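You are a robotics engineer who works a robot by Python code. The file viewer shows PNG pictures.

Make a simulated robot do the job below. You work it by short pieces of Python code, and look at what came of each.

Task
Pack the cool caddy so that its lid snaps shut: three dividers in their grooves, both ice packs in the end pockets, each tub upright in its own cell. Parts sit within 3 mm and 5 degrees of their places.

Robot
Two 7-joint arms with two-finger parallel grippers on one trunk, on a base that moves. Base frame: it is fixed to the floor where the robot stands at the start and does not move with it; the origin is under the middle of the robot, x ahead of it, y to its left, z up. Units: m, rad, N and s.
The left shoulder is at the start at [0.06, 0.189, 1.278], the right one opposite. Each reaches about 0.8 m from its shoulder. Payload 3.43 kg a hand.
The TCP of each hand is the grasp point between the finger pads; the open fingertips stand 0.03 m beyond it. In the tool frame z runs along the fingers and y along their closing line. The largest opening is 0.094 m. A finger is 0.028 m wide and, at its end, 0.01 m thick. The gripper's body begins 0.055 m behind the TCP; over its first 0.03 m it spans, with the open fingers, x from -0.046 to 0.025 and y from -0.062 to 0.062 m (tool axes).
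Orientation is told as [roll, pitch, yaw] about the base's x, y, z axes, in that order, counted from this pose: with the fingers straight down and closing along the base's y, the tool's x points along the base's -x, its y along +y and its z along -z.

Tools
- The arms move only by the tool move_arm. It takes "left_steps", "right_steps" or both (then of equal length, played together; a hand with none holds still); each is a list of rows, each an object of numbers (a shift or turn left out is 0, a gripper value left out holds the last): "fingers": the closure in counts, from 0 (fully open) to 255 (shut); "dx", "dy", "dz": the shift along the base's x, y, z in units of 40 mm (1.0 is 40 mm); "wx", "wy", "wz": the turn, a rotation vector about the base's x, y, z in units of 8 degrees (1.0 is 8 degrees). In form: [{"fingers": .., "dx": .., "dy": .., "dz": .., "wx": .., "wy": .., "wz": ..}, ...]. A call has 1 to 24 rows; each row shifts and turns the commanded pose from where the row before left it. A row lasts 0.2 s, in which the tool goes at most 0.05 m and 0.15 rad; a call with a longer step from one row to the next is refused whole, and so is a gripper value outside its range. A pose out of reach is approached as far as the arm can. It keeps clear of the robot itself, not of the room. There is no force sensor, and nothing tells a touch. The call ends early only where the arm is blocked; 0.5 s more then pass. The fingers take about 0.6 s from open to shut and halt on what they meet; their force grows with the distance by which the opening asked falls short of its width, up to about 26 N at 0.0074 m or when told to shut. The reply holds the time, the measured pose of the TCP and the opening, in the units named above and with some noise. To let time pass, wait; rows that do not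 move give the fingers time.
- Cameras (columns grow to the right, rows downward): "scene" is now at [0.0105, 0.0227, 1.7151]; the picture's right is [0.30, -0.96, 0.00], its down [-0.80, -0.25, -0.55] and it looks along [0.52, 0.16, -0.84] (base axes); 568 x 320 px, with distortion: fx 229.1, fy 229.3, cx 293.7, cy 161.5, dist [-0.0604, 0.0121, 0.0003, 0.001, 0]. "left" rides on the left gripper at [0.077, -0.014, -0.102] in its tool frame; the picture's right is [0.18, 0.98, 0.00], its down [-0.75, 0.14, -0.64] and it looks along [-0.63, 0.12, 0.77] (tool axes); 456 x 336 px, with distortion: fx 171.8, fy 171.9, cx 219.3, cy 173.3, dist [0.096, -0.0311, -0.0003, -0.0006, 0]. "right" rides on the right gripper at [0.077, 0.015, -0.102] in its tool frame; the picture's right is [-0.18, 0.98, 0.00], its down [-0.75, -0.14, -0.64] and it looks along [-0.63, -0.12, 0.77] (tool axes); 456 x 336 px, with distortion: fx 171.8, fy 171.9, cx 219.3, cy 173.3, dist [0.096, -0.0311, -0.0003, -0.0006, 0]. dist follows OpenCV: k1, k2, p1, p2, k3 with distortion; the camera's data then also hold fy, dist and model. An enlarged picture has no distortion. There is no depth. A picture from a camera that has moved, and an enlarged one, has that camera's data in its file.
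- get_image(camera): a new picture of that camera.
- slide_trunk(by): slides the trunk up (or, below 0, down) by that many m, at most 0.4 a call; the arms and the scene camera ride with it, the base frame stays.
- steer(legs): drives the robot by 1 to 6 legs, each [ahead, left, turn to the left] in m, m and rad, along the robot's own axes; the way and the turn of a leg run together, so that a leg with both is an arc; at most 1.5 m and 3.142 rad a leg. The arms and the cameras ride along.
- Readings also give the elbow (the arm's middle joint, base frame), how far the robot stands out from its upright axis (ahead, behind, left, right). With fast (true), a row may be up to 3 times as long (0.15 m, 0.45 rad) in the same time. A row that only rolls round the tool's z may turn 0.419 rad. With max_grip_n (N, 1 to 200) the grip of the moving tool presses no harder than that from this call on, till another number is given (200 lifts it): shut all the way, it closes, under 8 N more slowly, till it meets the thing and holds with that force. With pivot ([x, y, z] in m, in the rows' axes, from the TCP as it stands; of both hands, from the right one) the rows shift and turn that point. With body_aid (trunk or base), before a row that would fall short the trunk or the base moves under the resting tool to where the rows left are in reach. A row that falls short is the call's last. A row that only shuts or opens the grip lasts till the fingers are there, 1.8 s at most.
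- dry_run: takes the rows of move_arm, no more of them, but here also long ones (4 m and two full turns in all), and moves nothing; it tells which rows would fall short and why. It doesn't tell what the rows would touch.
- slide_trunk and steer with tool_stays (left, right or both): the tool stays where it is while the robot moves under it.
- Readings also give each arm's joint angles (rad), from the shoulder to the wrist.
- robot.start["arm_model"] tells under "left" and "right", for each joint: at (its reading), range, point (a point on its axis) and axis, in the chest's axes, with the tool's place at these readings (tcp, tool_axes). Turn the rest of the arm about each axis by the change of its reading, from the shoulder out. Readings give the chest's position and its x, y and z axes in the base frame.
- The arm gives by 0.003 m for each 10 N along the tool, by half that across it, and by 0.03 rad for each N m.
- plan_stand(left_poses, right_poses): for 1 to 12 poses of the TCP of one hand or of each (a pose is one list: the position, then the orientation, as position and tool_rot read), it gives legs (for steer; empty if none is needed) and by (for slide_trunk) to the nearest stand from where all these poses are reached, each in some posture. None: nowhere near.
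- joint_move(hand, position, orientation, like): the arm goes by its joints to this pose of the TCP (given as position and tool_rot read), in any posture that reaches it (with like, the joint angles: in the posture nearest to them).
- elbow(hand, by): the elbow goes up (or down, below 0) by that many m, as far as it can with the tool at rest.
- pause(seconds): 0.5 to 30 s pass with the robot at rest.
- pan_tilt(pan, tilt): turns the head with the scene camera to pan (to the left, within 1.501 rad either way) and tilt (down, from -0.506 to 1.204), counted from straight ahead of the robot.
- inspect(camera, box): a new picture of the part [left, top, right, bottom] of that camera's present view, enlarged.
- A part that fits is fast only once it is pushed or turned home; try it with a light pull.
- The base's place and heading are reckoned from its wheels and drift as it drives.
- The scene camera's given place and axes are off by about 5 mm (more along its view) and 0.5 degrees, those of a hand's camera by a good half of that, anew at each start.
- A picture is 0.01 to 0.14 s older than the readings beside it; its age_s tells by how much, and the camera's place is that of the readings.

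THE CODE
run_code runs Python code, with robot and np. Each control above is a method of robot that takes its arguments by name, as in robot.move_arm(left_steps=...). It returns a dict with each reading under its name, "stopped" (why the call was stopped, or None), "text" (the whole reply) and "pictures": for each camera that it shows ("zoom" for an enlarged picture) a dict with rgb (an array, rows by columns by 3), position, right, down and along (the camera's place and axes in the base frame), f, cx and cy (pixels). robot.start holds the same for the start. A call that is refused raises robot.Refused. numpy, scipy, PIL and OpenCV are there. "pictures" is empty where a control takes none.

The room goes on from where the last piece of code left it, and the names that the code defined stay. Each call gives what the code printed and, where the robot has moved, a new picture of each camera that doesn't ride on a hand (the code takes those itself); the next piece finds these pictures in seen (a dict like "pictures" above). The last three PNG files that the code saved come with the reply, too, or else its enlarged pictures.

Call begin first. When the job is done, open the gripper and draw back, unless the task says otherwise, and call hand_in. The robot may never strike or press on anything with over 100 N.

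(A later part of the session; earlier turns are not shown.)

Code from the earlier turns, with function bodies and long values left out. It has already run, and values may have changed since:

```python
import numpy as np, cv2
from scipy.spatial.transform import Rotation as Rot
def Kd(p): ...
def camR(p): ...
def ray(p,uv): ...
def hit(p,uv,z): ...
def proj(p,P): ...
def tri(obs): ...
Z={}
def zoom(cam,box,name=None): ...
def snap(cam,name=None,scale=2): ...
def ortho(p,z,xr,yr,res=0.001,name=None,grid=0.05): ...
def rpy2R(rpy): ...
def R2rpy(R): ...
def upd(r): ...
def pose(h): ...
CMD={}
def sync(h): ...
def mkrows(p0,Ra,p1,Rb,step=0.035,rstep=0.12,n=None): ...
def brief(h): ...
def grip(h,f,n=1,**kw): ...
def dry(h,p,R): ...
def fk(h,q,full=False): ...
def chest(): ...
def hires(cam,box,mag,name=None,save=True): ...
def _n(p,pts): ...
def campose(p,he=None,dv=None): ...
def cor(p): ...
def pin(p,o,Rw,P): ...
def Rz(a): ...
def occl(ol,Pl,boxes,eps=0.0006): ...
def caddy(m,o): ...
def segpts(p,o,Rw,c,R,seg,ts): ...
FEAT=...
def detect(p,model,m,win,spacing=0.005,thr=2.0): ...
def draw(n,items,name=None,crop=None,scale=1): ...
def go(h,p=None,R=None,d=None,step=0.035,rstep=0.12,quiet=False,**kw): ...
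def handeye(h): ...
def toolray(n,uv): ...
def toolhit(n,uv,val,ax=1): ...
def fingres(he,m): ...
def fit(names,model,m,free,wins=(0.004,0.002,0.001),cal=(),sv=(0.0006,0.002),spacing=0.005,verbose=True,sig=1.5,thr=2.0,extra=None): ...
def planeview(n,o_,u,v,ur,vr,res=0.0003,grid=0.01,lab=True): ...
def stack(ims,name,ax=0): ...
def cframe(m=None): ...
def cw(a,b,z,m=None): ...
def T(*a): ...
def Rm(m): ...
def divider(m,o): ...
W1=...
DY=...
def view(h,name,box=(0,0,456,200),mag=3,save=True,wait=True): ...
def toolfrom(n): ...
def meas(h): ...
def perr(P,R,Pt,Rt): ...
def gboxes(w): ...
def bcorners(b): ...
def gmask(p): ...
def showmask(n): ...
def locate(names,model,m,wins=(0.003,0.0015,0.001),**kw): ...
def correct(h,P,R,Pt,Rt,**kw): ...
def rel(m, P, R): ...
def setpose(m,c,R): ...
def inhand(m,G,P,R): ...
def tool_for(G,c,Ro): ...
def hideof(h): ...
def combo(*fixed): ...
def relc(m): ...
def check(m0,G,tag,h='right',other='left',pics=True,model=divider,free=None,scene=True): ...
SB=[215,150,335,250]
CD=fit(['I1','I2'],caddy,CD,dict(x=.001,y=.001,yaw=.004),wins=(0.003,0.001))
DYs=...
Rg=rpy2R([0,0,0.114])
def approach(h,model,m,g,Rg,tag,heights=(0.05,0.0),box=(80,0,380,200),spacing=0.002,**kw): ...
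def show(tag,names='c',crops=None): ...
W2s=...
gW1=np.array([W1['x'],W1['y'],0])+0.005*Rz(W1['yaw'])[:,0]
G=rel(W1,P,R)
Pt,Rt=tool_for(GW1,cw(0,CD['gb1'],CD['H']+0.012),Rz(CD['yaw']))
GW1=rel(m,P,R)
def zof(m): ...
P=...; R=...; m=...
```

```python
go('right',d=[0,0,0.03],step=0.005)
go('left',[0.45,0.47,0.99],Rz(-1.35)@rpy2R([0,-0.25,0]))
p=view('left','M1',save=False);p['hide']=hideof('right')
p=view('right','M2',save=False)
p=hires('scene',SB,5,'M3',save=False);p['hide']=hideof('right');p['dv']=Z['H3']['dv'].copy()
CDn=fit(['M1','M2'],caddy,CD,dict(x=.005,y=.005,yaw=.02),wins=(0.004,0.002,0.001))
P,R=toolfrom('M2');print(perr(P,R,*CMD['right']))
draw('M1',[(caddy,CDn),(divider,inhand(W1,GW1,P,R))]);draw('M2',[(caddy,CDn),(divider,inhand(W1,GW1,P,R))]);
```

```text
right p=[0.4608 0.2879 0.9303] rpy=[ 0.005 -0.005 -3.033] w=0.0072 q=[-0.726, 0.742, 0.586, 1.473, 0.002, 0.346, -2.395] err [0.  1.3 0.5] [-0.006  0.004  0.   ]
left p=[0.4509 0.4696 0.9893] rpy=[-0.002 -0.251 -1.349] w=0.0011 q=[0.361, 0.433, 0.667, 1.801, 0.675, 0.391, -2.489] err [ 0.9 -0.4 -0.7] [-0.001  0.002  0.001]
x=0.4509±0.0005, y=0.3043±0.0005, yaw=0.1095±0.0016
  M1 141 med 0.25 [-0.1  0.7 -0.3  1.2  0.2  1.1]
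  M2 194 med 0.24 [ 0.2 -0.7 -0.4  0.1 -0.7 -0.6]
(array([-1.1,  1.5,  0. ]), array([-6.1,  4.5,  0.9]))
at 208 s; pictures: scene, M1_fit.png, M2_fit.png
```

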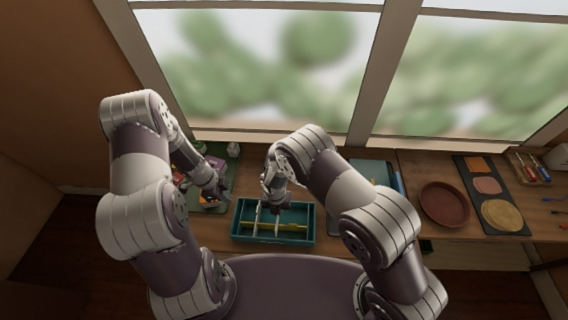

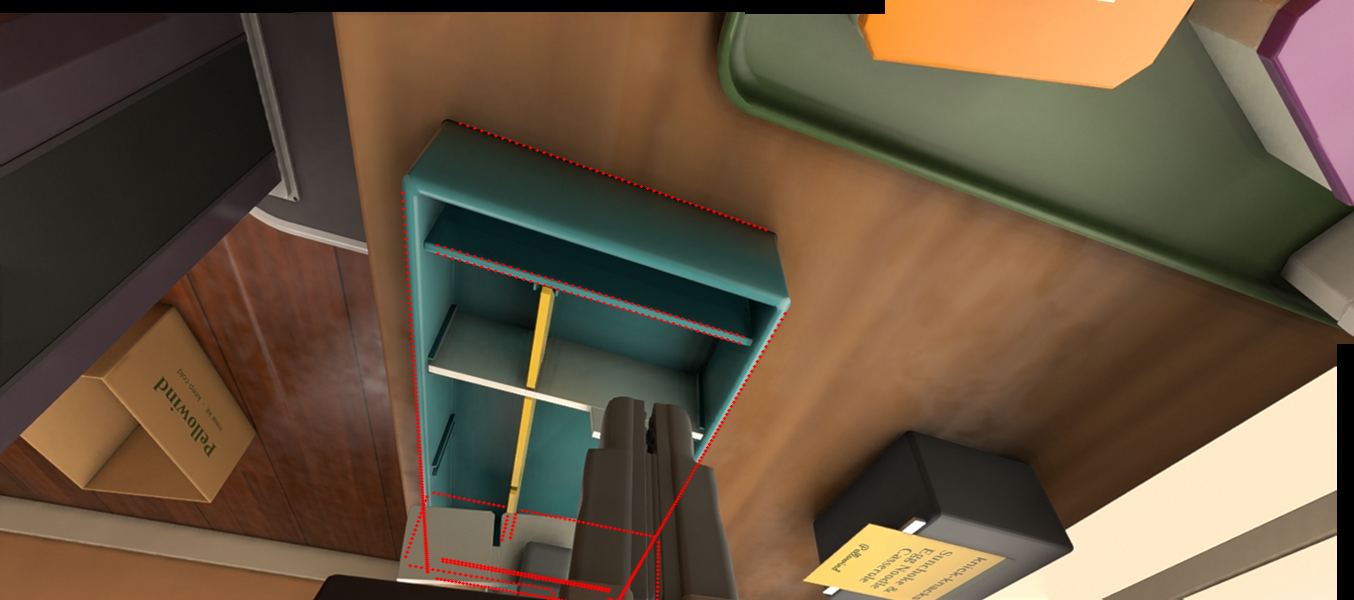

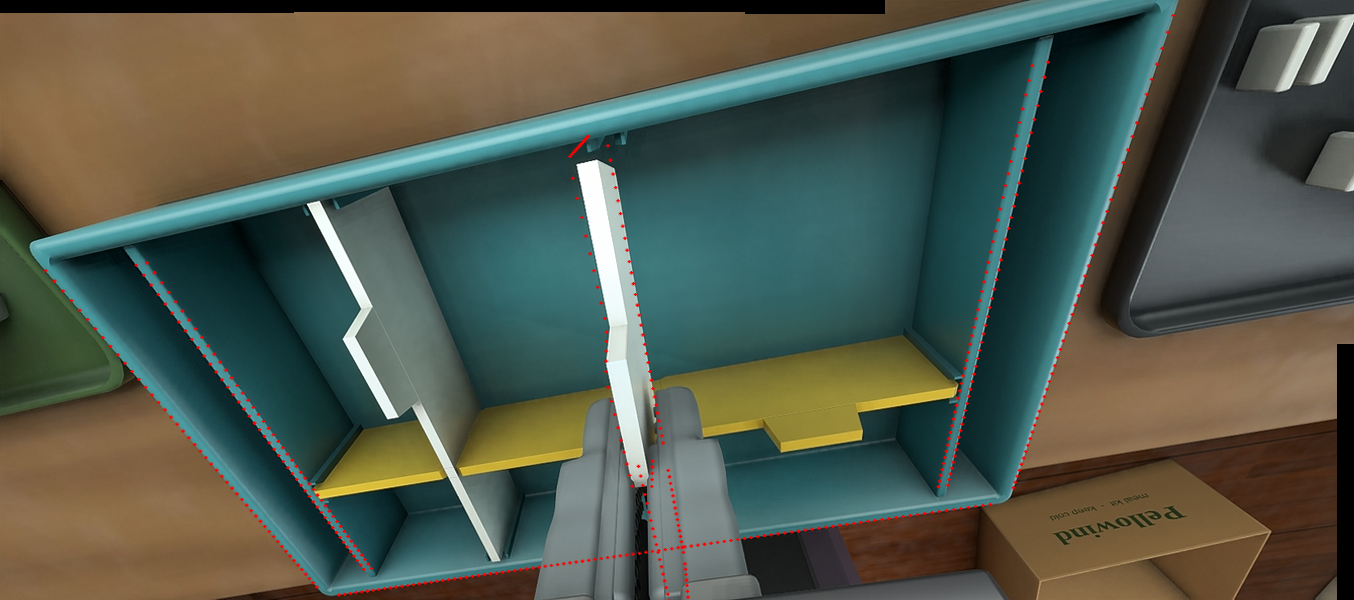

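```python
CD=CDn
locate(['M3'],caddy,CD,wins=(0.005,0.002),sv=(0.005,0.008))
m0=inhand(W1,GW1,P,R);c0=np.array([m0['x'],m0['y'],m0['z']]);R0m=Rm(m0)
def pivoted(th,pv=(0.016,0,0.062)):
    pv=np.array(pv);Rn=R0m@Rot.from_rotvec([0,th,0]).as_matrix();return setpose(W1,c0+R0m@pv-Rn@pv,Rn)
for th in(0.08,0.1,0.12,0.14):
    mm=pivoted(th);o,Rw=campose(Z['M1']);print(th,pin(Z['M1'],o,Rw,np.array([[-.0745,.002,0],[-.0745,.002,.0502],[-.023,.002,.025]])@Rm(mm).T+[mm['x'],mm['y'],mm['z']])[0].round().tolist())
Z['M1']['hide']=[];Z['M1'].pop('_I');Z['M3']['hide']=hideof('right')
m=fit(['M1','M2','M3'],divider,pivoted(0.115),dict(x=.004,y=.002,z=.004,yaw=.01,pitch=.05,roll=.005),wins=(0.003,0.002,0.001),sv=None,spacing=0.002);print(relc(m))
draw('M1',[(divider,m)],name='v1',crop=(300,400,750,600),scale=2);draw('M2',[(divider,m)],name='v2',crop=(450,100,800,520),scale=1.5);
```

```text
_d=0.0000±1.0000
  M3 248 med 0.02 [-1.4 -3.1  5.2 -5.2 -1.3 -4. ]
0.08 [[417.0, 499.0], [399.0, 572.0], [499.0, 544.0]]
0.1 [[414.0, 501.0], [397.0, 575.0], [498.0, 545.0]]
0.12 [[411.0, 504.0], [396.0, 578.0], [497.0, 546.0]]
0.14 [[409.0, 506.0], [395.0, 580.0], [495.0, 547.0]]
x=0.4470±0.0001, y=0.2863±0.0001, z=0.8719±0.0002, yaw=0.1086±0.0013, pitch=0.1488±0.0041, roll=-0.0071±0.0018
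  M1 68 med 0.24 [-0.1  0.7 -0.3  1.2  0.2  1.1]
  M2 71 med 0.07 [ 0.2 -0.7 -0.4  0.1 -0.7 -0.6]
  M3 68 med 0.0 [-1.4 -3.1  5.2 -5.2 -1.3 -4. ]
a=-5.8 b=-17.4 z=74.6 mm; dyaw=-0.8 pitch=148.8 roll=-7.1 mrad
at 208 s; pictures: v1.png, v2.png
```

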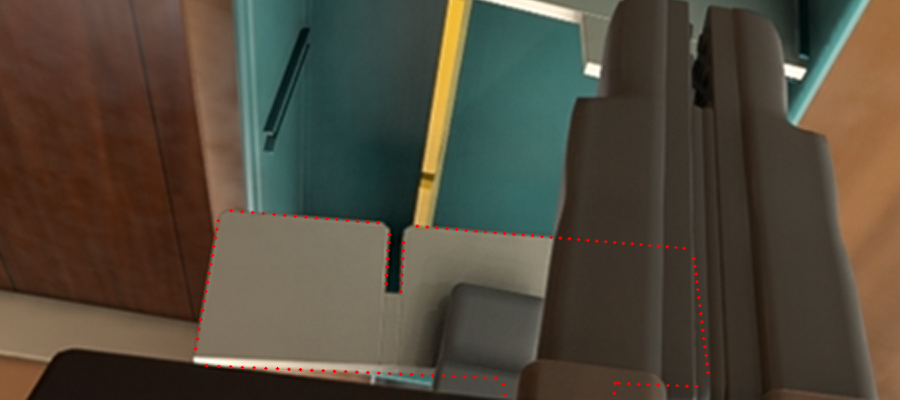

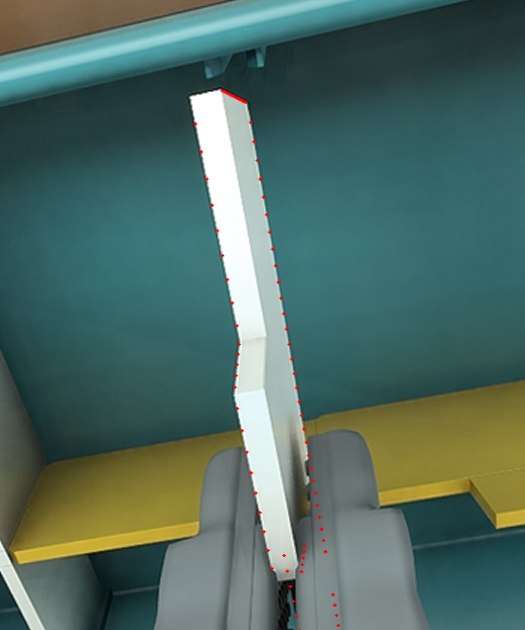

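```python
GW1=rel(m,P,R)
def mpose(m): return np.array([m['x'],m['y'],m['z']]),Rm(m)
def servo(h,m,ct,Rt,rot=True,**kw):
    """move the commanded pose so that the measured object m goes to (ct,Rt)"""
    c0,Rc=mpose(m);dR=Rt@Rc.T if rot else np.eye(3);p0,Ra=CMD[h]
    return go(h,ct+dR@(p0-c0),dR@Ra,quiet=True,**kw)
def check(m0,G,tag,h='right',other='left',model=divider,free=None,scene=True,moved=False):
    global CD
    p=view(h,tag+'a',save=False);names=[tag+'a']
    if other:
        p=view(other,tag+'b',save=False,wait=False);p['hide']=hideof(h)[:7];names.append(tag+'b')
    if moved: CD=fit(names,caddy,CD,dict(x=.003,y=.003,yaw=.01),wins=(0.004,0.002,0.001),verbose=False);print('caddy',np.round([CD['x'],CD['y'],CD['yaw']],4))
    else: locate(names,caddy,CD,verbose=False)
    if scene:
        p=hires('scene',SB,5,tag+'c',save=False);p['hide']=hideof(h);p['dv']=Z['H3']['dv'].copy()
        locate([tag+'c'],caddy,CD,wins=(0.005,0.002),sv=(0.005,0.008),verbose=False);names.append(tag+'c')
    P,R=toolfrom(tag+'a');m=inhand(m0,G,P,R);print('pred',relc(m), 'tool-cmd',perr(P,R,*CMD[h]))
    m=fit(names,model,dict(m),free or dict(x=.002,y=.002,z=.002,yaw=.01,pitch=.03,roll=.005),wins=(0.003,0.0015,0.001),sv=None,spacing=0.002,verbose=False);print('fit ',relc(m))
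    return m,P,R
go('right',d=[0,0,0.01],quiet=True)
m=dict(m,z=m['z']+0.01)
servo('right',m,cw(0,-0.0182,0.070),Rz(CD['yaw']),rstep=0.04,step=0.01)
go('left',[0.43,0.455,0.99],Rz(-1.35)@rpy2R([0,-0.25,0]))
m,P,R=check(W1,GW1,'N1');print(brief('right'))
GW1=rel(m,P,R)
servo('right',m,cw(0,-0.0182,0.0615),Rz(CD['yaw']),step=0.003)
m,P,R=check(W1,GW1,'N1')
draw('N1b',[(divider,m)],name='v1',crop=(300,300,850,600),scale=2);
```

```text
left p=[0.4304 0.4545 0.9889] rpy=[-0.002 -0.251 -1.349] w=0.0011 q=[0.347, 0.354, 0.749, 1.845, 0.768, 0.353, -2.573] err [ 0.4 -0.5 -1.1] [-0.001  0.002  0.001]
pred a=-0.2 b=-18.8 z=70.6 mm; dyaw=-1.8 pitch=1.9 roll=3.6 mrad tool-cmd (array([-1.1,  0.7,  0.5]), array([-2.8,  6.8, -1.7]))
fit  a=-0.2 b=-18.6 z=70.5 mm; dyaw=-3.9 pitch=0.7 roll=4.1 mrad
right p=[0.458  0.2857 0.9268] rpy=[-0.005  0.143 -3.034] w=0.0072 q=[-0.782, 0.628, 0.768, 1.452, -0.49, 0.215, -1.861]
pred a=2.0 b=-18.2 z=60.9 mm; dyaw=4.2 pitch=-6.9 roll=-1.3 mrad tool-cmd (array([ 0.4,  1. , -0.1]), array([-3.3, -0.2,  2.5]))
fit  a=2.0 b=-18.3 z=61.1 mm; dyaw=5.1 pitch=-7.1 roll=-0.9 mrad
at 213 s; pictures: scene, v1.png
```

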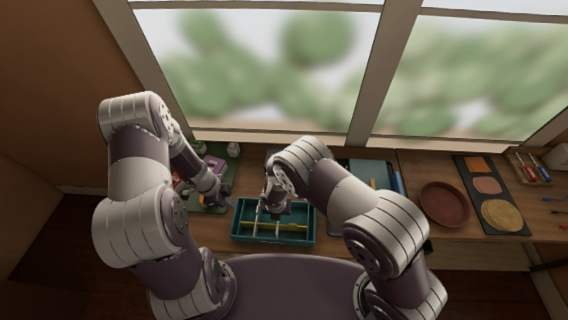

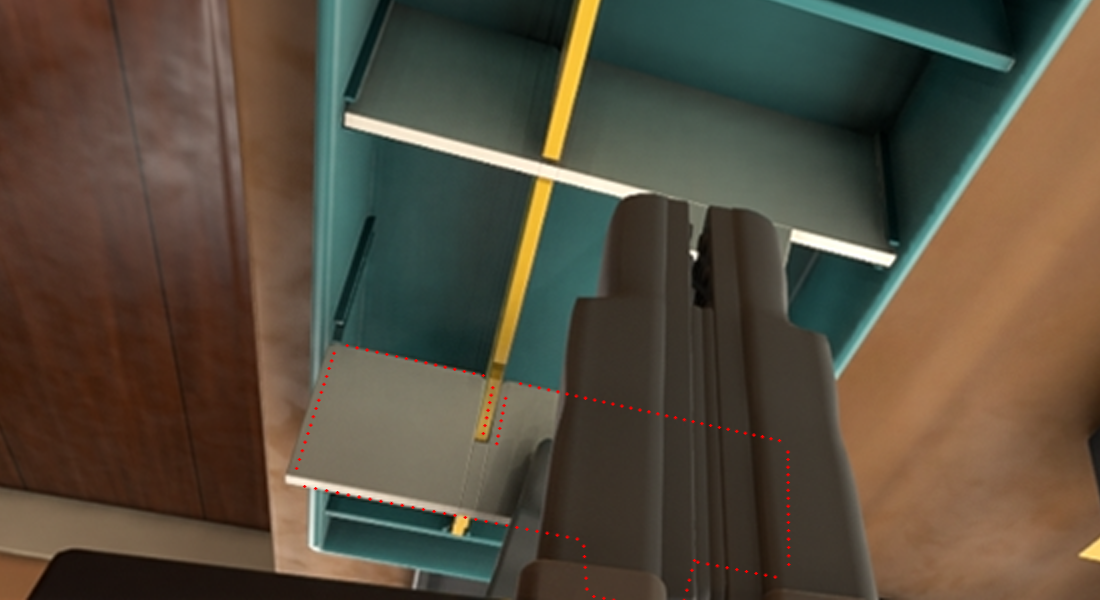

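```python
for n in('N1a','N1b','N1c'):print(n,Z[n]['dv']*1000)
draw('N1a',[(divider,m),(caddy,CD)],name='v1');draw('N1b',[(divider,DYs),(caddy,CD)],name='v2',crop=(300,50,900,600),scale=1.6);draw('N1c',[(divider,m),(caddy,CD)],name='v3',scale=2,crop=(60,200,520,490));
```

```text
N1a [-0.2613 -0.0938 -1.0859 -0.0475  0.2303 -0.3297]
N1b [-0.457   0.2044  0.2374  0.0539  0.0937  0.2148]
N1c [-1.4247 -3.0205  5.2141 -5.3309 -1.2596 -3.968 ]
at 213 s; pictures: v1.png, v2.png, v3.png
```

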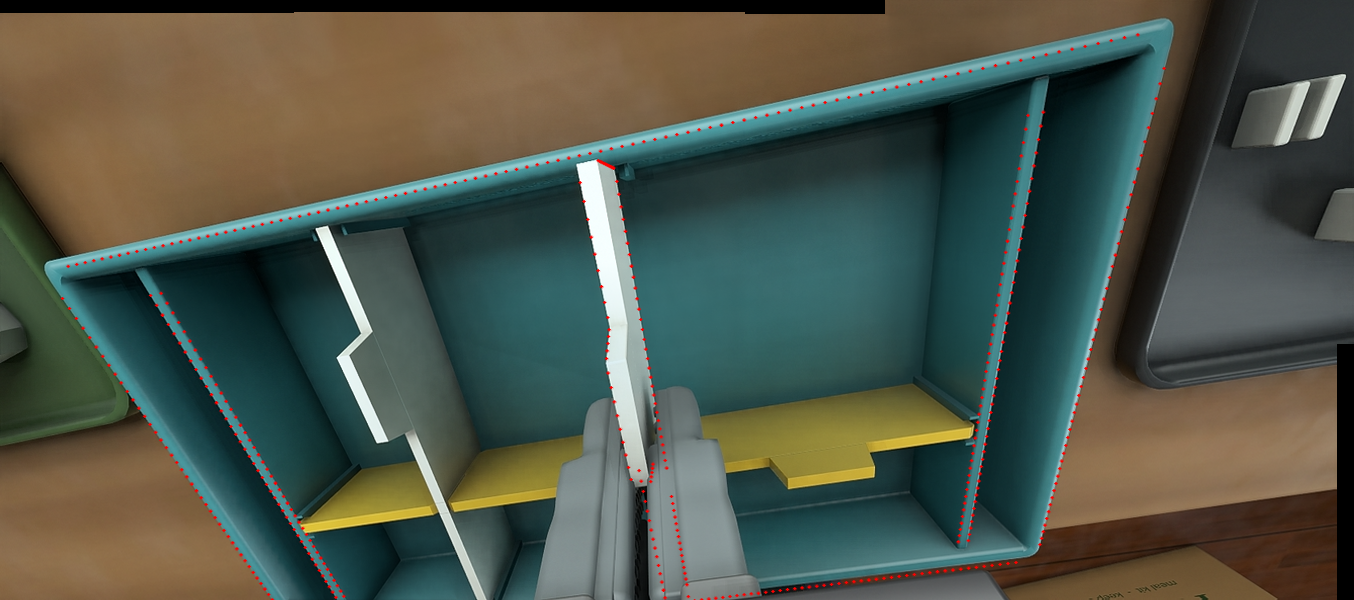

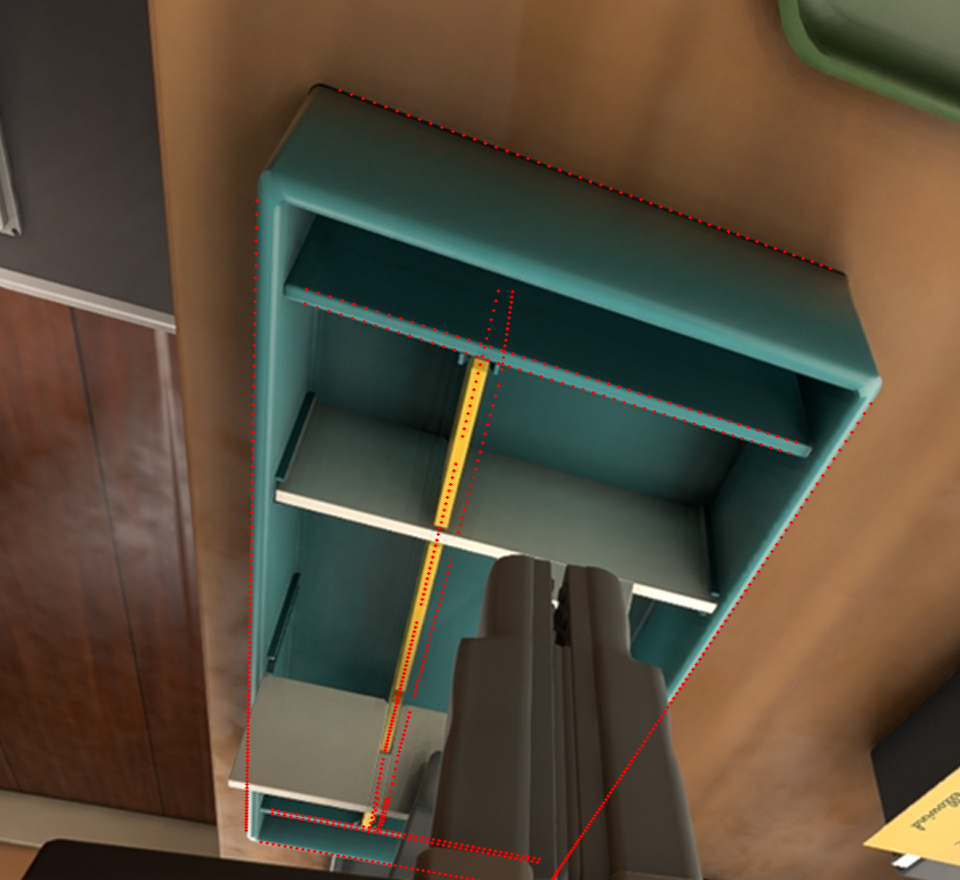

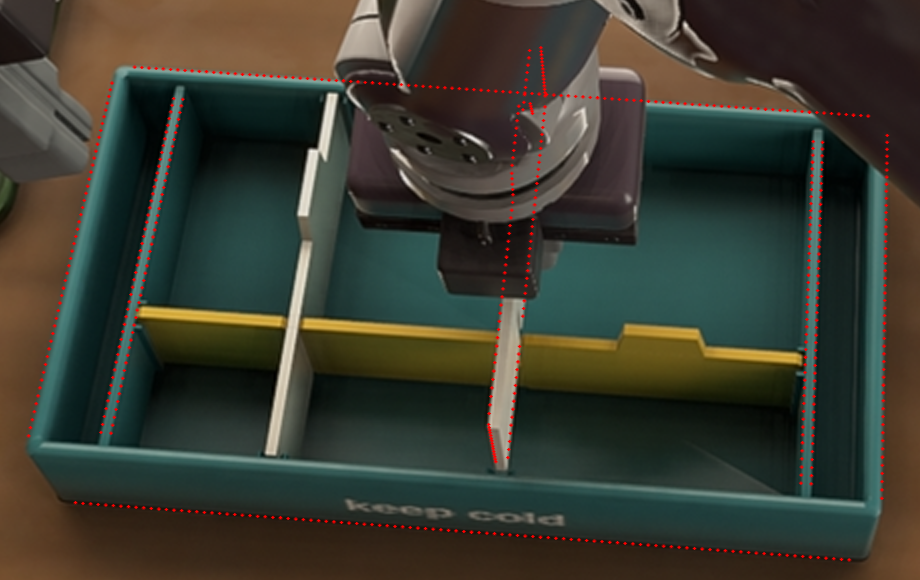

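```python
def incaddy(m0,a,b,z,dyaw,C=None):
    C=C or CD;P=cw(a,b,z,C);return dict(m0,x=P[0],y=P[1],z=P[2],yaw=C['yaw']+dyaw,pitch=0,roll=0)
caddy0=caddy
USEY=True
def caddy(m,o):
    c,R,segs,boxes=caddy0(m,o)
    if USEY:
        Y=incaddy(dict(DY,bottom=False),m['ga'],-0.0003,m['zf'],np.pi/2,m)
        c2,R2,s2,_=divider(Y,o);Rr=R.T@R2;tr=R.T@(c2-c)
        segs=segs+[(Rr@np.array(a[0])+tr,Rr@np.array(a[1])+tr,a[2],Rr@np.array(a[3],float),a[4],a[5] and a[0][2]>0.049 and a[1][2]>0.049) for a in s2]
    return c,R,segs,boxes
def locate(names,model,m,wins=(0.006,0.003,0.0012),**kw):
    m=dict(m,_d=0.);return fit(names,model,m,dict(_d=1),wins=wins,**kw)
for n in('N1a','N1b'):Z[n]['dv']=np.zeros(6)
CDn=fit(['N1a','N1b','M1','M2'],caddy,CD,dict(x=.003,y=.003,yaw=.01),wins=(0.006,0.003,0.0012))
CD=CDn;locate(['N1c'],caddy,CD,wins=(0.005,0.002),sv=(0.005,0.008))
P,R=toolfrom('N1a');m=inhand(W1,GW1,P,R);print('pred',relc(m),perr(P,R,*CMD['right']))
m=fit(['N1a','N1b','N1c'],divider,m,dict(x=.002,y=.002,z=.002,yaw=.01,pitch=.03,roll=.005),wins=(0.003,0.0015,0.001),sv=None,spacing=0.002);print(relc(m))
draw('N1a',[(divider,m),(caddy,CD)],name='v1');draw('N1b',[(divider,m)],name='v2',crop=(300,300,850,600),scale=2);
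```

```text
x=0.4520±0.0004, y=0.3043±0.0004, yaw=0.1097±0.0010
  N1a 250 med 0.25 [-1.2 -0.2 -1.1 -0.4  1.3  0.1]
  N1b 199 med 0.24 [ 0.1  0.2  0.1  0.1 -1.5  1. ]
  M1 170 med 0.24 [ 0.5  0.7 -0.3  1.2 -1.2  2.3]
  M2 225 med 0.25 [ 0.7 -0.7 -0.4  0.3 -1.8 -0.3]
_d=0.0000±1.0000
  N1c 259 med 0.03 [-1.1 -2.9  4.9 -5.5 -2.2 -3.8]
pred a=-0.3 b=-18.2 z=61.0 mm; dyaw=4.4 pitch=-5.8 roll=-1.5 mrad (array([-0.7,  0.8, -0. ]), array([-3.6,  0.8,  2.9]))
x=0.4538±0.0001, y=0.2861±0.0001, z=0.8582±0.0003, yaw=0.1170±0.0013, pitch=-0.0073±0.0044, roll=-0.0009±0.0018
  N1a 71 med 0.02 [-1.2 -0.2 -1.1 -0.4  1.3  0.1]
  N1b 70 med 0.18 [ 0.1  0.2  0.1  0.1 -1.5  1. ]
  N1c 56 med 0.01 [-1.1 -2.9  4.9 -5.5 -2.2 -3.8]
a=-0.2 b=-18.3 z=60.9 mm; dyaw=7.4 pitch=-7.3 roll=-0.9 mrad
at 213 s; pictures: v1.png, v2.png
```

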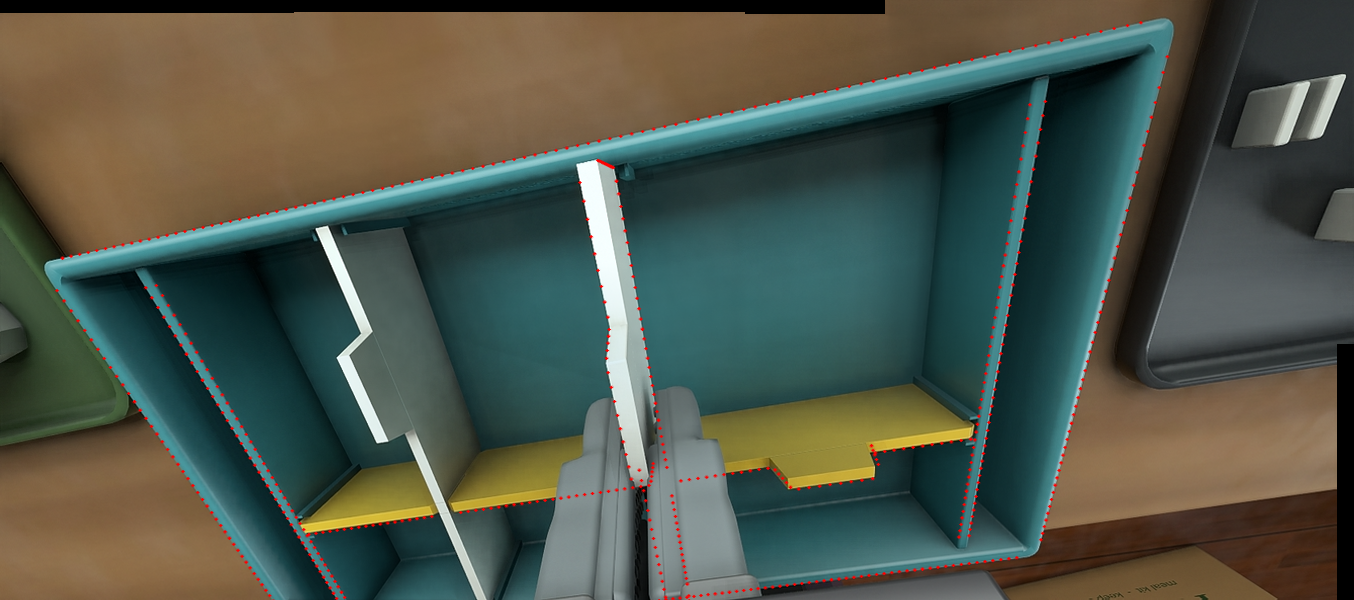

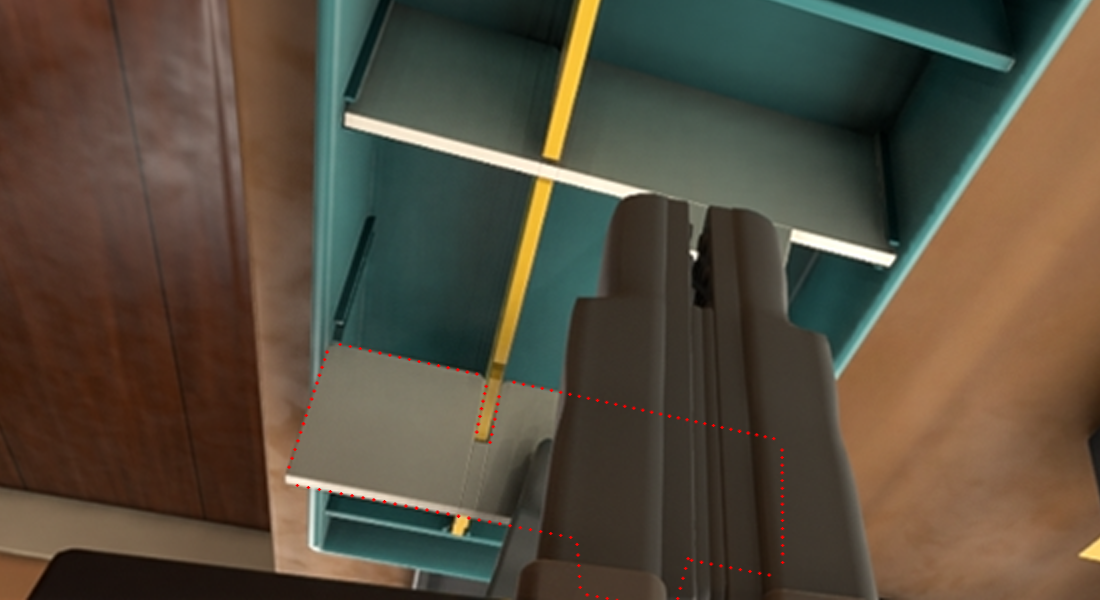

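```python
GW1=rel(m,P,R)
p0,Ra=CMD['right'];go('right',p0,Rz(-0.004)@Ra,quiet=True)
m,P,R=check(W1,GW1,'N2')
def abz(m):
    c,ea,eb,ez=cframe();d=np.array([m['x'],m['y'],m['z']])-c;return np.array([d@ea,d@eb,d[2]])
for zt in(0.057,0.053,0.049):
    e=np.array([0,-0.0182,zt])-abz(m);c,ea,eb,ez=cframe()
    go('right',d=0.6*np.clip(e[0],-.001,.001)*ea+0.6*np.clip(e[1],-.001,.001)*eb+e[2]*ez,step=0.001,quiet=True)
    m,P,R=check(W1,GW1,'N2')
    if abs(m['pitch'])>0.022 or zof(m)>zt+0.0015: print('not following');break
draw('N2b',[(divider,m)],name='v2',crop=(300,300,850,600),scale=2);
```

```text
pred a=-0.2 b=-18.3 z=60.9 mm; dyaw=7.4 pitch=-7.2 roll=-0.9 mrad tool-cmd (array([-0.7,  0.8, -0. ]), array([-3.7,  0.9,  7. ]))
fit  a=-0.2 b=-18.3 z=60.9 mm; dyaw=7.5 pitch=-7.1 roll=-0.8 mrad
pred a=-0.3 b=-18.9 z=56.0 mm; dyaw=7.5 pitch=-6.8 roll=1.7 mrad tool-cmd (array([-0.8, -0. , -1.1]), array([-1.1,  1.6,  7.1]))
fit  a=-0.4 b=-18.7 z=56.1 mm; dyaw=4.6 pitch=-6.8 roll=1.7 mrad
pred a=-0.3 b=-18.2 z=53.1 mm; dyaw=7.6 pitch=-8.1 roll=0.3 mrad tool-cmd (array([-1.1,  0.4, -0.9]), array([-2.4,  0.1,  7.1]))
fit  a=-0.3 b=-18.1 z=53.3 mm; dyaw=6.5 pitch=-8.3 roll=0.5 mrad
pred a=-0.0 b=-18.6 z=48.1 mm; dyaw=7.6 pitch=-7.0 roll=1.3 mrad tool-cmd (array([-0.9,  0. , -1.6]), array([-1.5,  1.3,  7.1]))
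fit  a=-0.0 b=-18.3 z=48.2 mm; dyaw=2.3 pitch=-7.2 roll=2.6 mrad
at 219 s; pictures: scene, v2.png
```

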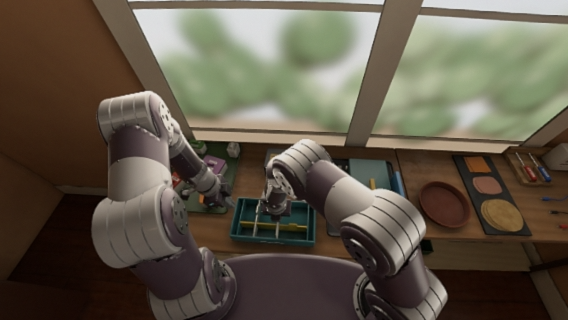

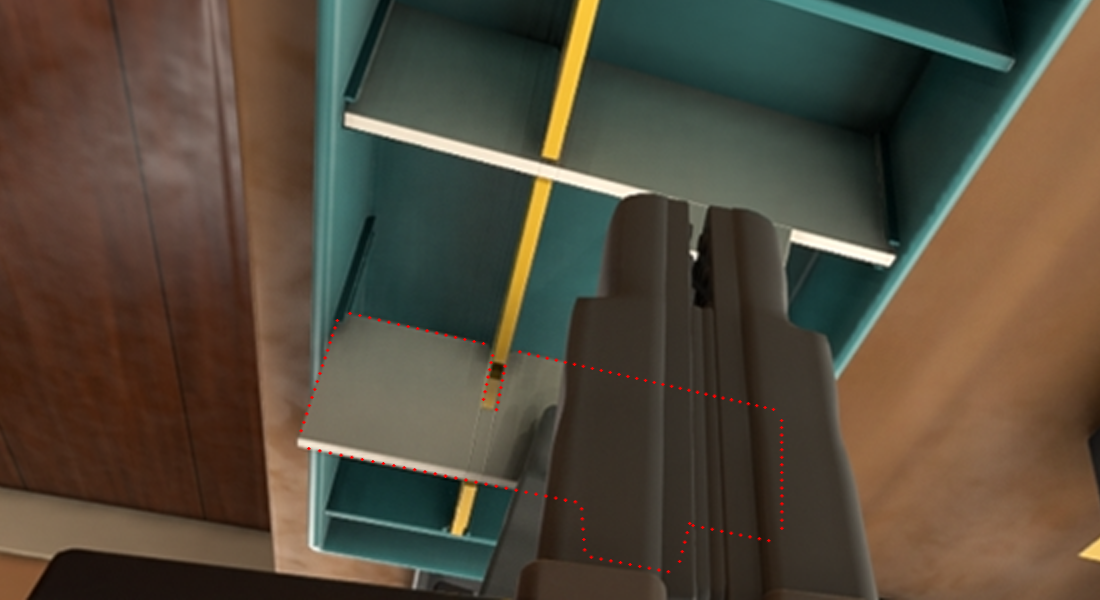

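```python
for zt in(0.042,0.034,0.028,0.018,0.0085):
    e=np.array([0,-0.0182,zt])-abz(m);c,ea,eb,ez=cframe()
    go('right',d=0.5*np.clip(e[0],-.001,.001)*ea+0.5*np.clip(e[1],-.001,.001)*eb+e[2]*ez,step=0.002,quiet=True)
    m,P,R=check(W1,GW1,'N2')
    if abs(m['pitch'])>0.025 or zof(m)>zt+0.002: print('not following');break
draw('N2b',[(divider,m)],name='v2',crop=(300,200,850,600),scale=2);
```

```text
pred a=-0.4 b=-18.0 z=42.6 mm; dyaw=7.9 pitch=-10.3 roll=2.2 mrad tool-cmd (array([-1.5,  0.4, -0.9]), array([-0.3, -1.8,  7.4]))
fit  a=-0.4 b=-17.8 z=42.7 mm; dyaw=0.7 pitch=-9.7 roll=2.1 mrad
pred a=-0.3 b=-18.6 z=33.8 mm; dyaw=7.6 pitch=-7.3 roll=1.1 mrad tool-cmd (array([-1.4,  0.1, -1. ]), array([-1.7,  1. ,  7.1]))
fit  a=-0.3 b=-18.3 z=33.9 mm; dyaw=-0.6 pitch=-6.5 roll=2.6 mrad
pred a=-0.2 b=-18.5 z=28.1 mm; dyaw=7.5 pitch=-7.6 roll=1.7 mrad tool-cmd (array([-1.5,  0.1, -0.8]), array([-1.1,  0.8,  7.1]))
fit  a=-0.3 b=-18.2 z=28.3 mm; dyaw=-0.8 pitch=-5.6 roll=2.5 mrad
pred a=-0.2 b=-17.9 z=18.2 mm; dyaw=7.5 pitch=-8.1 roll=0.7 mrad tool-cmd (array([-1.7,  0.7, -0.3]), array([-2. ,  0.2,  7. ]))
fit  a=-0.3 b=-17.7 z=18.5 mm; dyaw=0.0 pitch=-5.7 roll=1.7 mrad
pred a=-0.0 b=-18.5 z=7.6 mm; dyaw=7.4 pitch=-6.6 roll=0.5 mrad tool-cmd (array([-1.6,  0.4, -1. ]), array([-2.4,  1.6,  7. ]))
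fit  a=-1.3 b=-18.3 z=7.7 mm; dyaw=1.7 pitch=0.4 roll=1.1 mrad
at 228 s; pictures: scene, v2.png
```

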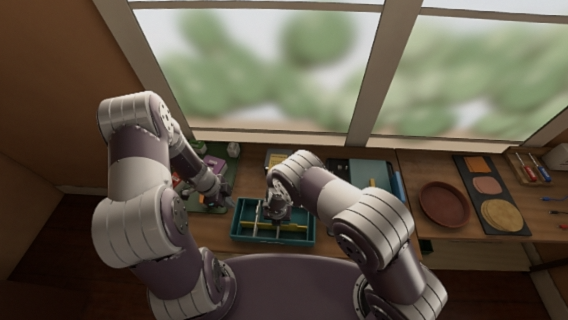

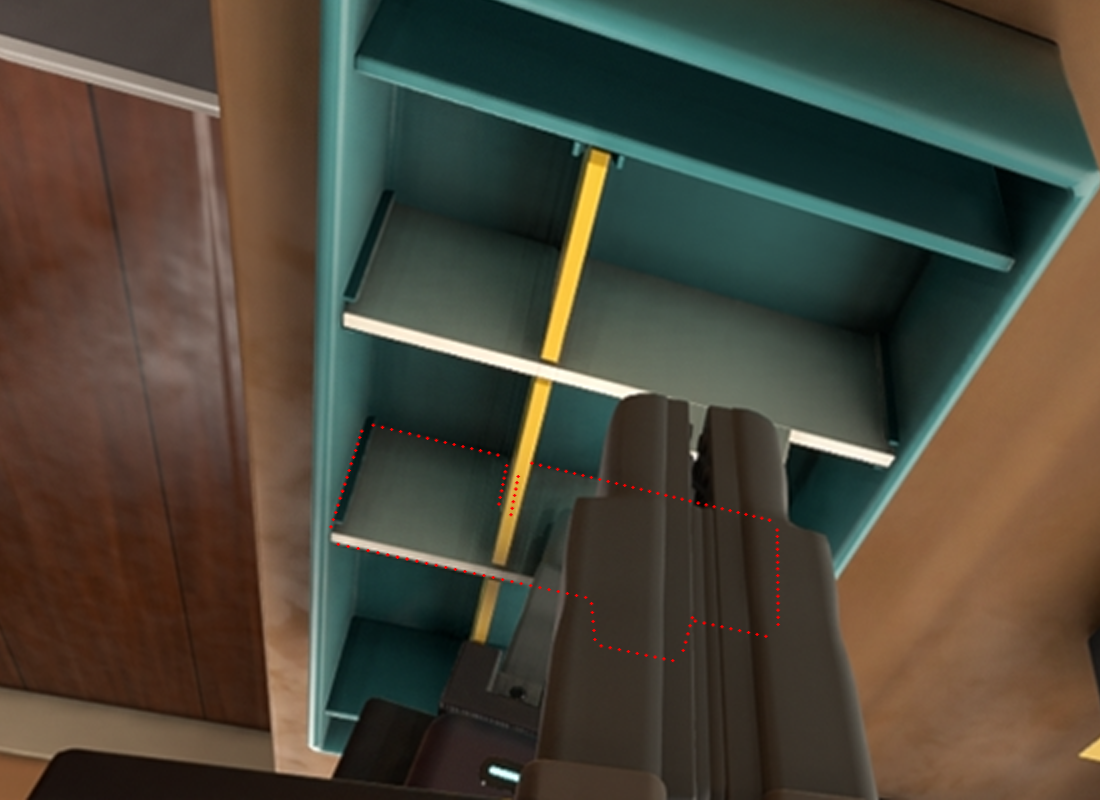

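```python
go('right',d=[0,0,-0.0025],step=0.002)
go('right',d=[0,0,0.0025],step=0.002,quiet=True)
grip('right',185)
go('right',d=[0,0,0.11],step=0.025,quiet=True)
go('right',None,[0,0,CD['yaw']+np.pi-0.001])
go('left',[0.42,0.54,1.0],[0,0,-1.15])
grip('right',0)
view('right','O0',save=False)
go('right',[0.50,0.15,1.0],[0,0,1.7],quiet=True)
go('right',[0.52,0.0,0.99],[0,0,0.3],quiet=True)
go('right',[0.56,-0.04,0.98],[0,0,-1.45]);view('right','O1')
go('right',[0.63,-0.13,0.98],[0,0,-0.7]);view('right','O2',save=False)
go('right',[0.62,-0.17,0.98],[0,0,0.114]);view('right','O3')
go('right',[0.50,-0.11,0.98],[0,0,0.114]);view('right','O4',save=False)
go('right',[0.56,-0.20,0.98],[0,0,1.7]);view('right','O5')
```

```text
right p=[0.4575 0.286  0.8638] rpy=[-0.003  0.147 -3.025] w=0.0072 q=[-0.784, 0.782, 0.881, 1.232, -0.639, 0.175, -1.717] err [-1.7  0.1  1.2] [-0.     0.002  0.008]
right width 0.0261 None
right p=[0.4575 0.287  0.9728] rpy=[ 0.001  0.001 -3.031] w=0.0261 q=[-0.73, 0.644, 0.517, 1.595, 0.0, 0.384, -2.393] err [-1.7  1.1 -2.3] [-0.001 -0.001  0.002]
left p=[0.4206 0.5402 1.0004] rpy=[-0.005 -0.005 -1.149] w=0.0011 q=[0.45, 0.513, 0.417, 1.99, 0.017, 0.225, -1.749] err [0.6 0.2 0.4] [-0.007  0.003  0.001]
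right width 0.0939 None
right p=[ 0.5584 -0.0398  0.9791] rpy=[-0.002  0.    -1.444] w=0.0939 q=[0.218, 0.546, 0.571, 1.719, 0.0, 0.307, 1.358] err [-1.6  0.2 -0.9] [-0.     0.002  0.006]
right p=[ 0.6295 -0.1318  0.9788] rpy=[-0.001  0.003 -0.693] w=0.0939 q=[0.41, 0.773, 0.419, 1.401, 0.0, 0.55, 0.414] err [-0.5 -1.8 -1.2] [0.001 0.003 0.007]
right p=[ 0.6185 -0.1719  0.9769] rpy=[ 0.003 -0.002  0.12 ] w=0.0939 q=[0.506, 0.778, 0.421, 1.389, 0.009, 0.552, -0.503] err [-1.5 -1.9 -3.1] [ 0.003 -0.002  0.006]
right p=[ 0.4971 -0.1096  0.9781] rpy=[ 0.001 -0.004  0.118] w=0.0939 q=[0.461, 0.466, 0.656, 1.852, 0.017, 0.164, -0.466] err [-2.9  0.4 -1.9] [ 0.001 -0.004  0.004]
right p=[ 0.5589 -0.2007  0.9777] rpy=[ 0.003 -0.002  1.703] w=0.0939 q=[0.627, 0.653, 0.515, 1.531, -0.002, 0.447, -2.197] err [-1.1 -0.7 -2.3] [0.002 0.003 0.003]
at 256 s; pictures: scene, O1.png, O3.png, O5.png
```

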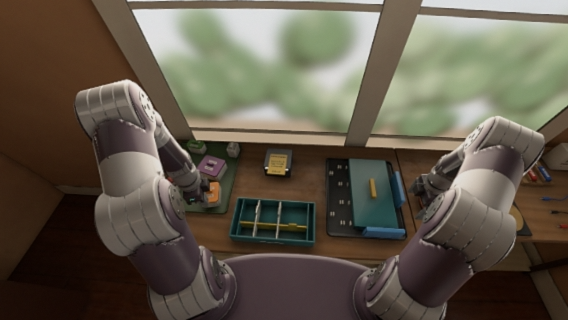

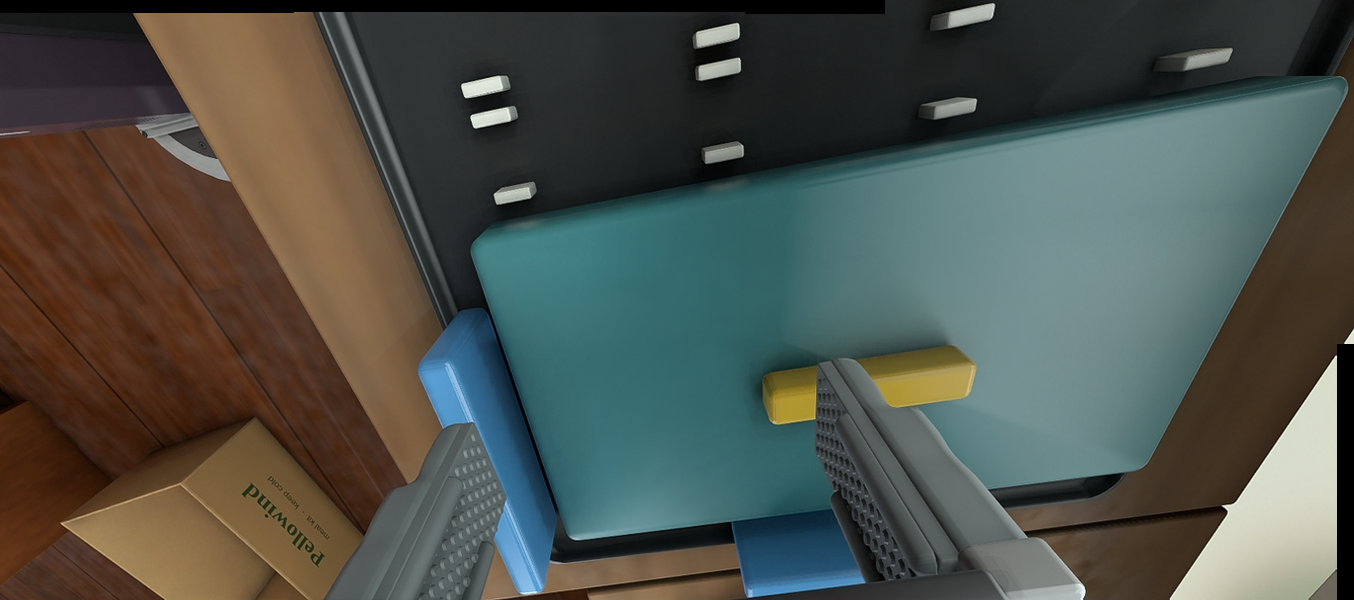

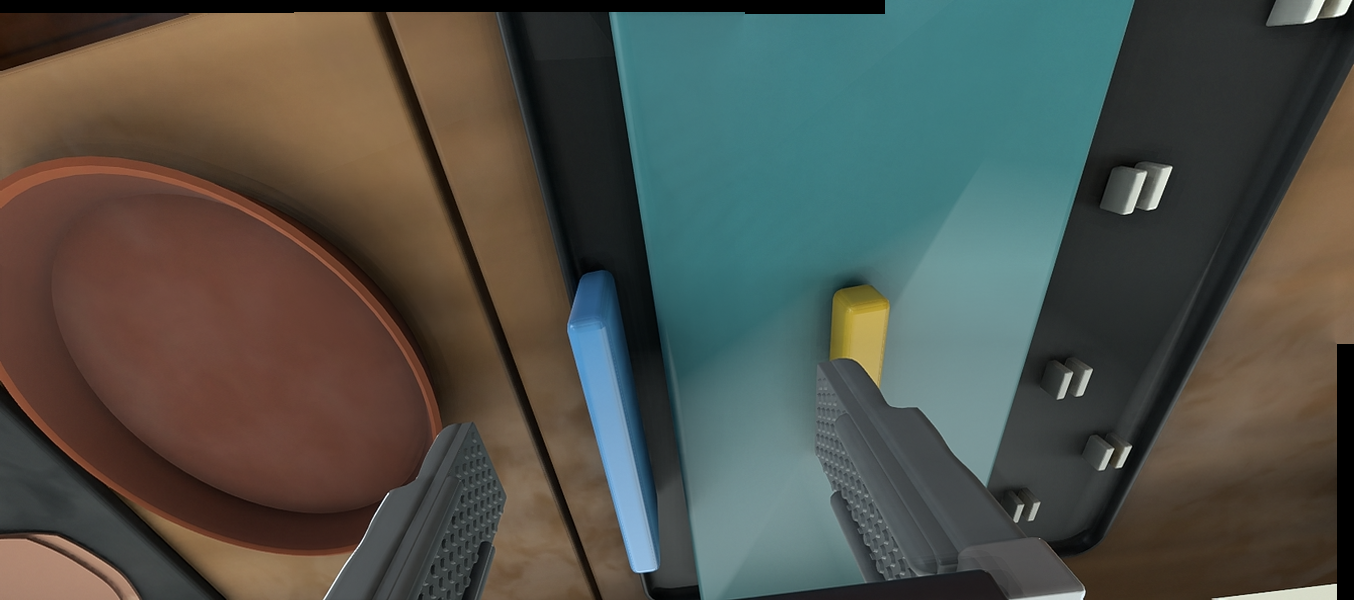

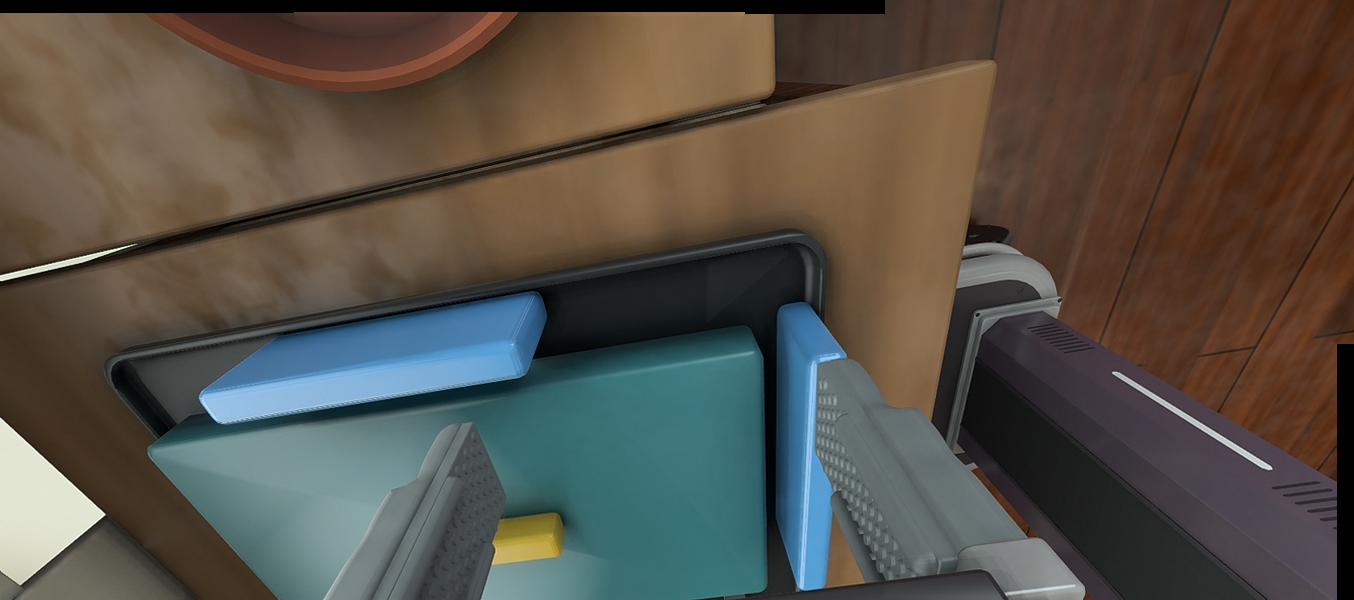

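```python
def rbox(m,o):
    R=Rm(m);c=np.array([m['x'],m['y'],m['z']]);ol=R.T@(o-c);r=m['r']
    h=np.array([m['L']/2,m['T']/2,m['H']/2]);ce=np.array([0,0,h[2]]);q=ol-ce;segs=[]
    for ax in range(3):
        i,j=[k for k in range(3) if k!=ax]
        for si in(1,-1):
            for sj in(1,-1):
                vi=si*q[i]>h[i];vj=sj*q[j]>h[j]
                a=np.zeros(3);a[i]=si*(h[i]-r);a[j]=sj*(h[j]-r);b=a.copy();e=max(h[ax]-r-0.001,0.001);a[ax]=-e;b[ax]=e
                n=np.zeros(3);n[i]=si;n[j]=sj
                ok=vi!=vj
                if not m.get('bottom',True) and ax!=2 and a[2]<0: ok=False
                segs.append((a+ce,b+ce,r,n,m['feat'],ok))
    return c,R,segs,[]
a,_=T('O3',(587,328),'O5',(520,362));b,_=T('O3',(645,570),'O5',(212,410));print(a,b,_)
I2=dict(x=(a[0]+b[0])/2,y=(a[1]+b[1])/2,z=0.8046,yaw=0.114,L=np.linalg.norm(a-b)+0.003,T=0.016,H=(a[2]+b[2])/2-0.8046,r=0.003,feat='blue2')
FEAT['blue2']=lambda I:I[...,2]-I[...,1]
OV=['O1','O2','O3','O4','O5']
I2=fit(OV,rbox,I2,dict(x=.005,y=.005,z=.001,yaw=.03,L=.005,T=.003,H=.005,r=.001),wins=(0.004,0.002,0.001),spacing=0.004,thr=3)
a,_=T('O1',(432,365),'D3',(888,290));b,_=T('O1',(530,592),'O5',(828,356));print(a,b,_)
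I1=dict(I2,x=(a[0]+b[0])/2,y=(a[1]+b[1])/2,yaw=0.114+np.pi/2)
I1=fit(['O1','O4','O5','D3','D4'],rbox,I1,dict(x=.005,y=.005,z=.001,yaw=.03,L=.005,T=.003,H=.005),wins=(0.004,0.002,0.001),spacing=0.004,thr=3)
LID=dict(x=0.652,y=-0.073,z=0.8046,yaw=0.114,L=0.324,T=0.165,H=0.034,r=0.004,feat='teal')
HD=dict(x=0.655,y=-0.073,z=0.838,yaw=0.114,L=0.08,T=0.016,H=0.028,r=0.003,feat='yellow')
draw('O5',[(rbox,I1),(rbox,I2),(rbox,LID),(rbox,HD)],name='v1');draw('O4',[(rbox,I1),(rbox,I2),(rbox,LID),(rbox,HD)],name='v2');
```

```text
[ 0.611  -0.195   0.8755] [ 0.748  -0.1803  0.8744] [0.0006, 0.0006]
x=0.6806±0.0006, y=-0.1873±0.0004, z=0.8045±0.0008, yaw=0.1110±0.0016, L=0.1447±0.0006, T=0.0165±0.0003, H=0.0694±0.0007, r=0.0039±0.0007
  O1 11 med 0.2 [ 0.1  0.   0.   0.  -0.3  0.2]
  O2 98 med 0.25 [ 0.6 -0.5  0.2 -1.8 -1.7  0.8]
  O3 98 med 0.02 [-0.4  0.3 -0.3  0.4  1.4  0.7]
  O4 32 med 0.12 [-0.1  0.1 -0.1  0.3  0.7 -0.1]
  O5 98 med 0.01 [-0.2  0.1  0.2 -0.3  0.1 -0.3]
[ 0.4682 -0.0485  0.8697] [ 0.4828 -0.1888  0.8707] [0.0, 0.0]
x=0.4764±0.0004, y=-0.1187±0.0004, z=0.8041±0.0007, yaw=1.6734±0.0014, L=0.1443±0.0005, T=0.0166±0.0002, H=0.0690±0.0006
  O1 74 med 0.22 [ 0.3 -0.4 -0.1 -1.1 -1.1 -0.2]
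  O4 75 med 0.03 [-0.4  0.3  0.   1.1  0.8 -0.9]
  O5 68 med 0.02 [ 0.2  0.  -0.2 -0.5 -0.4 -0.7]
  D3 56 med 0.18 [-0.4  0.   0.3  0.2  1.3  0.2]
  D4 80 med 0.22 [ 0.3  0.1  0.1  0.2 -1.7  2.2]
at 256 s; pictures: v1.png, v2.png
```

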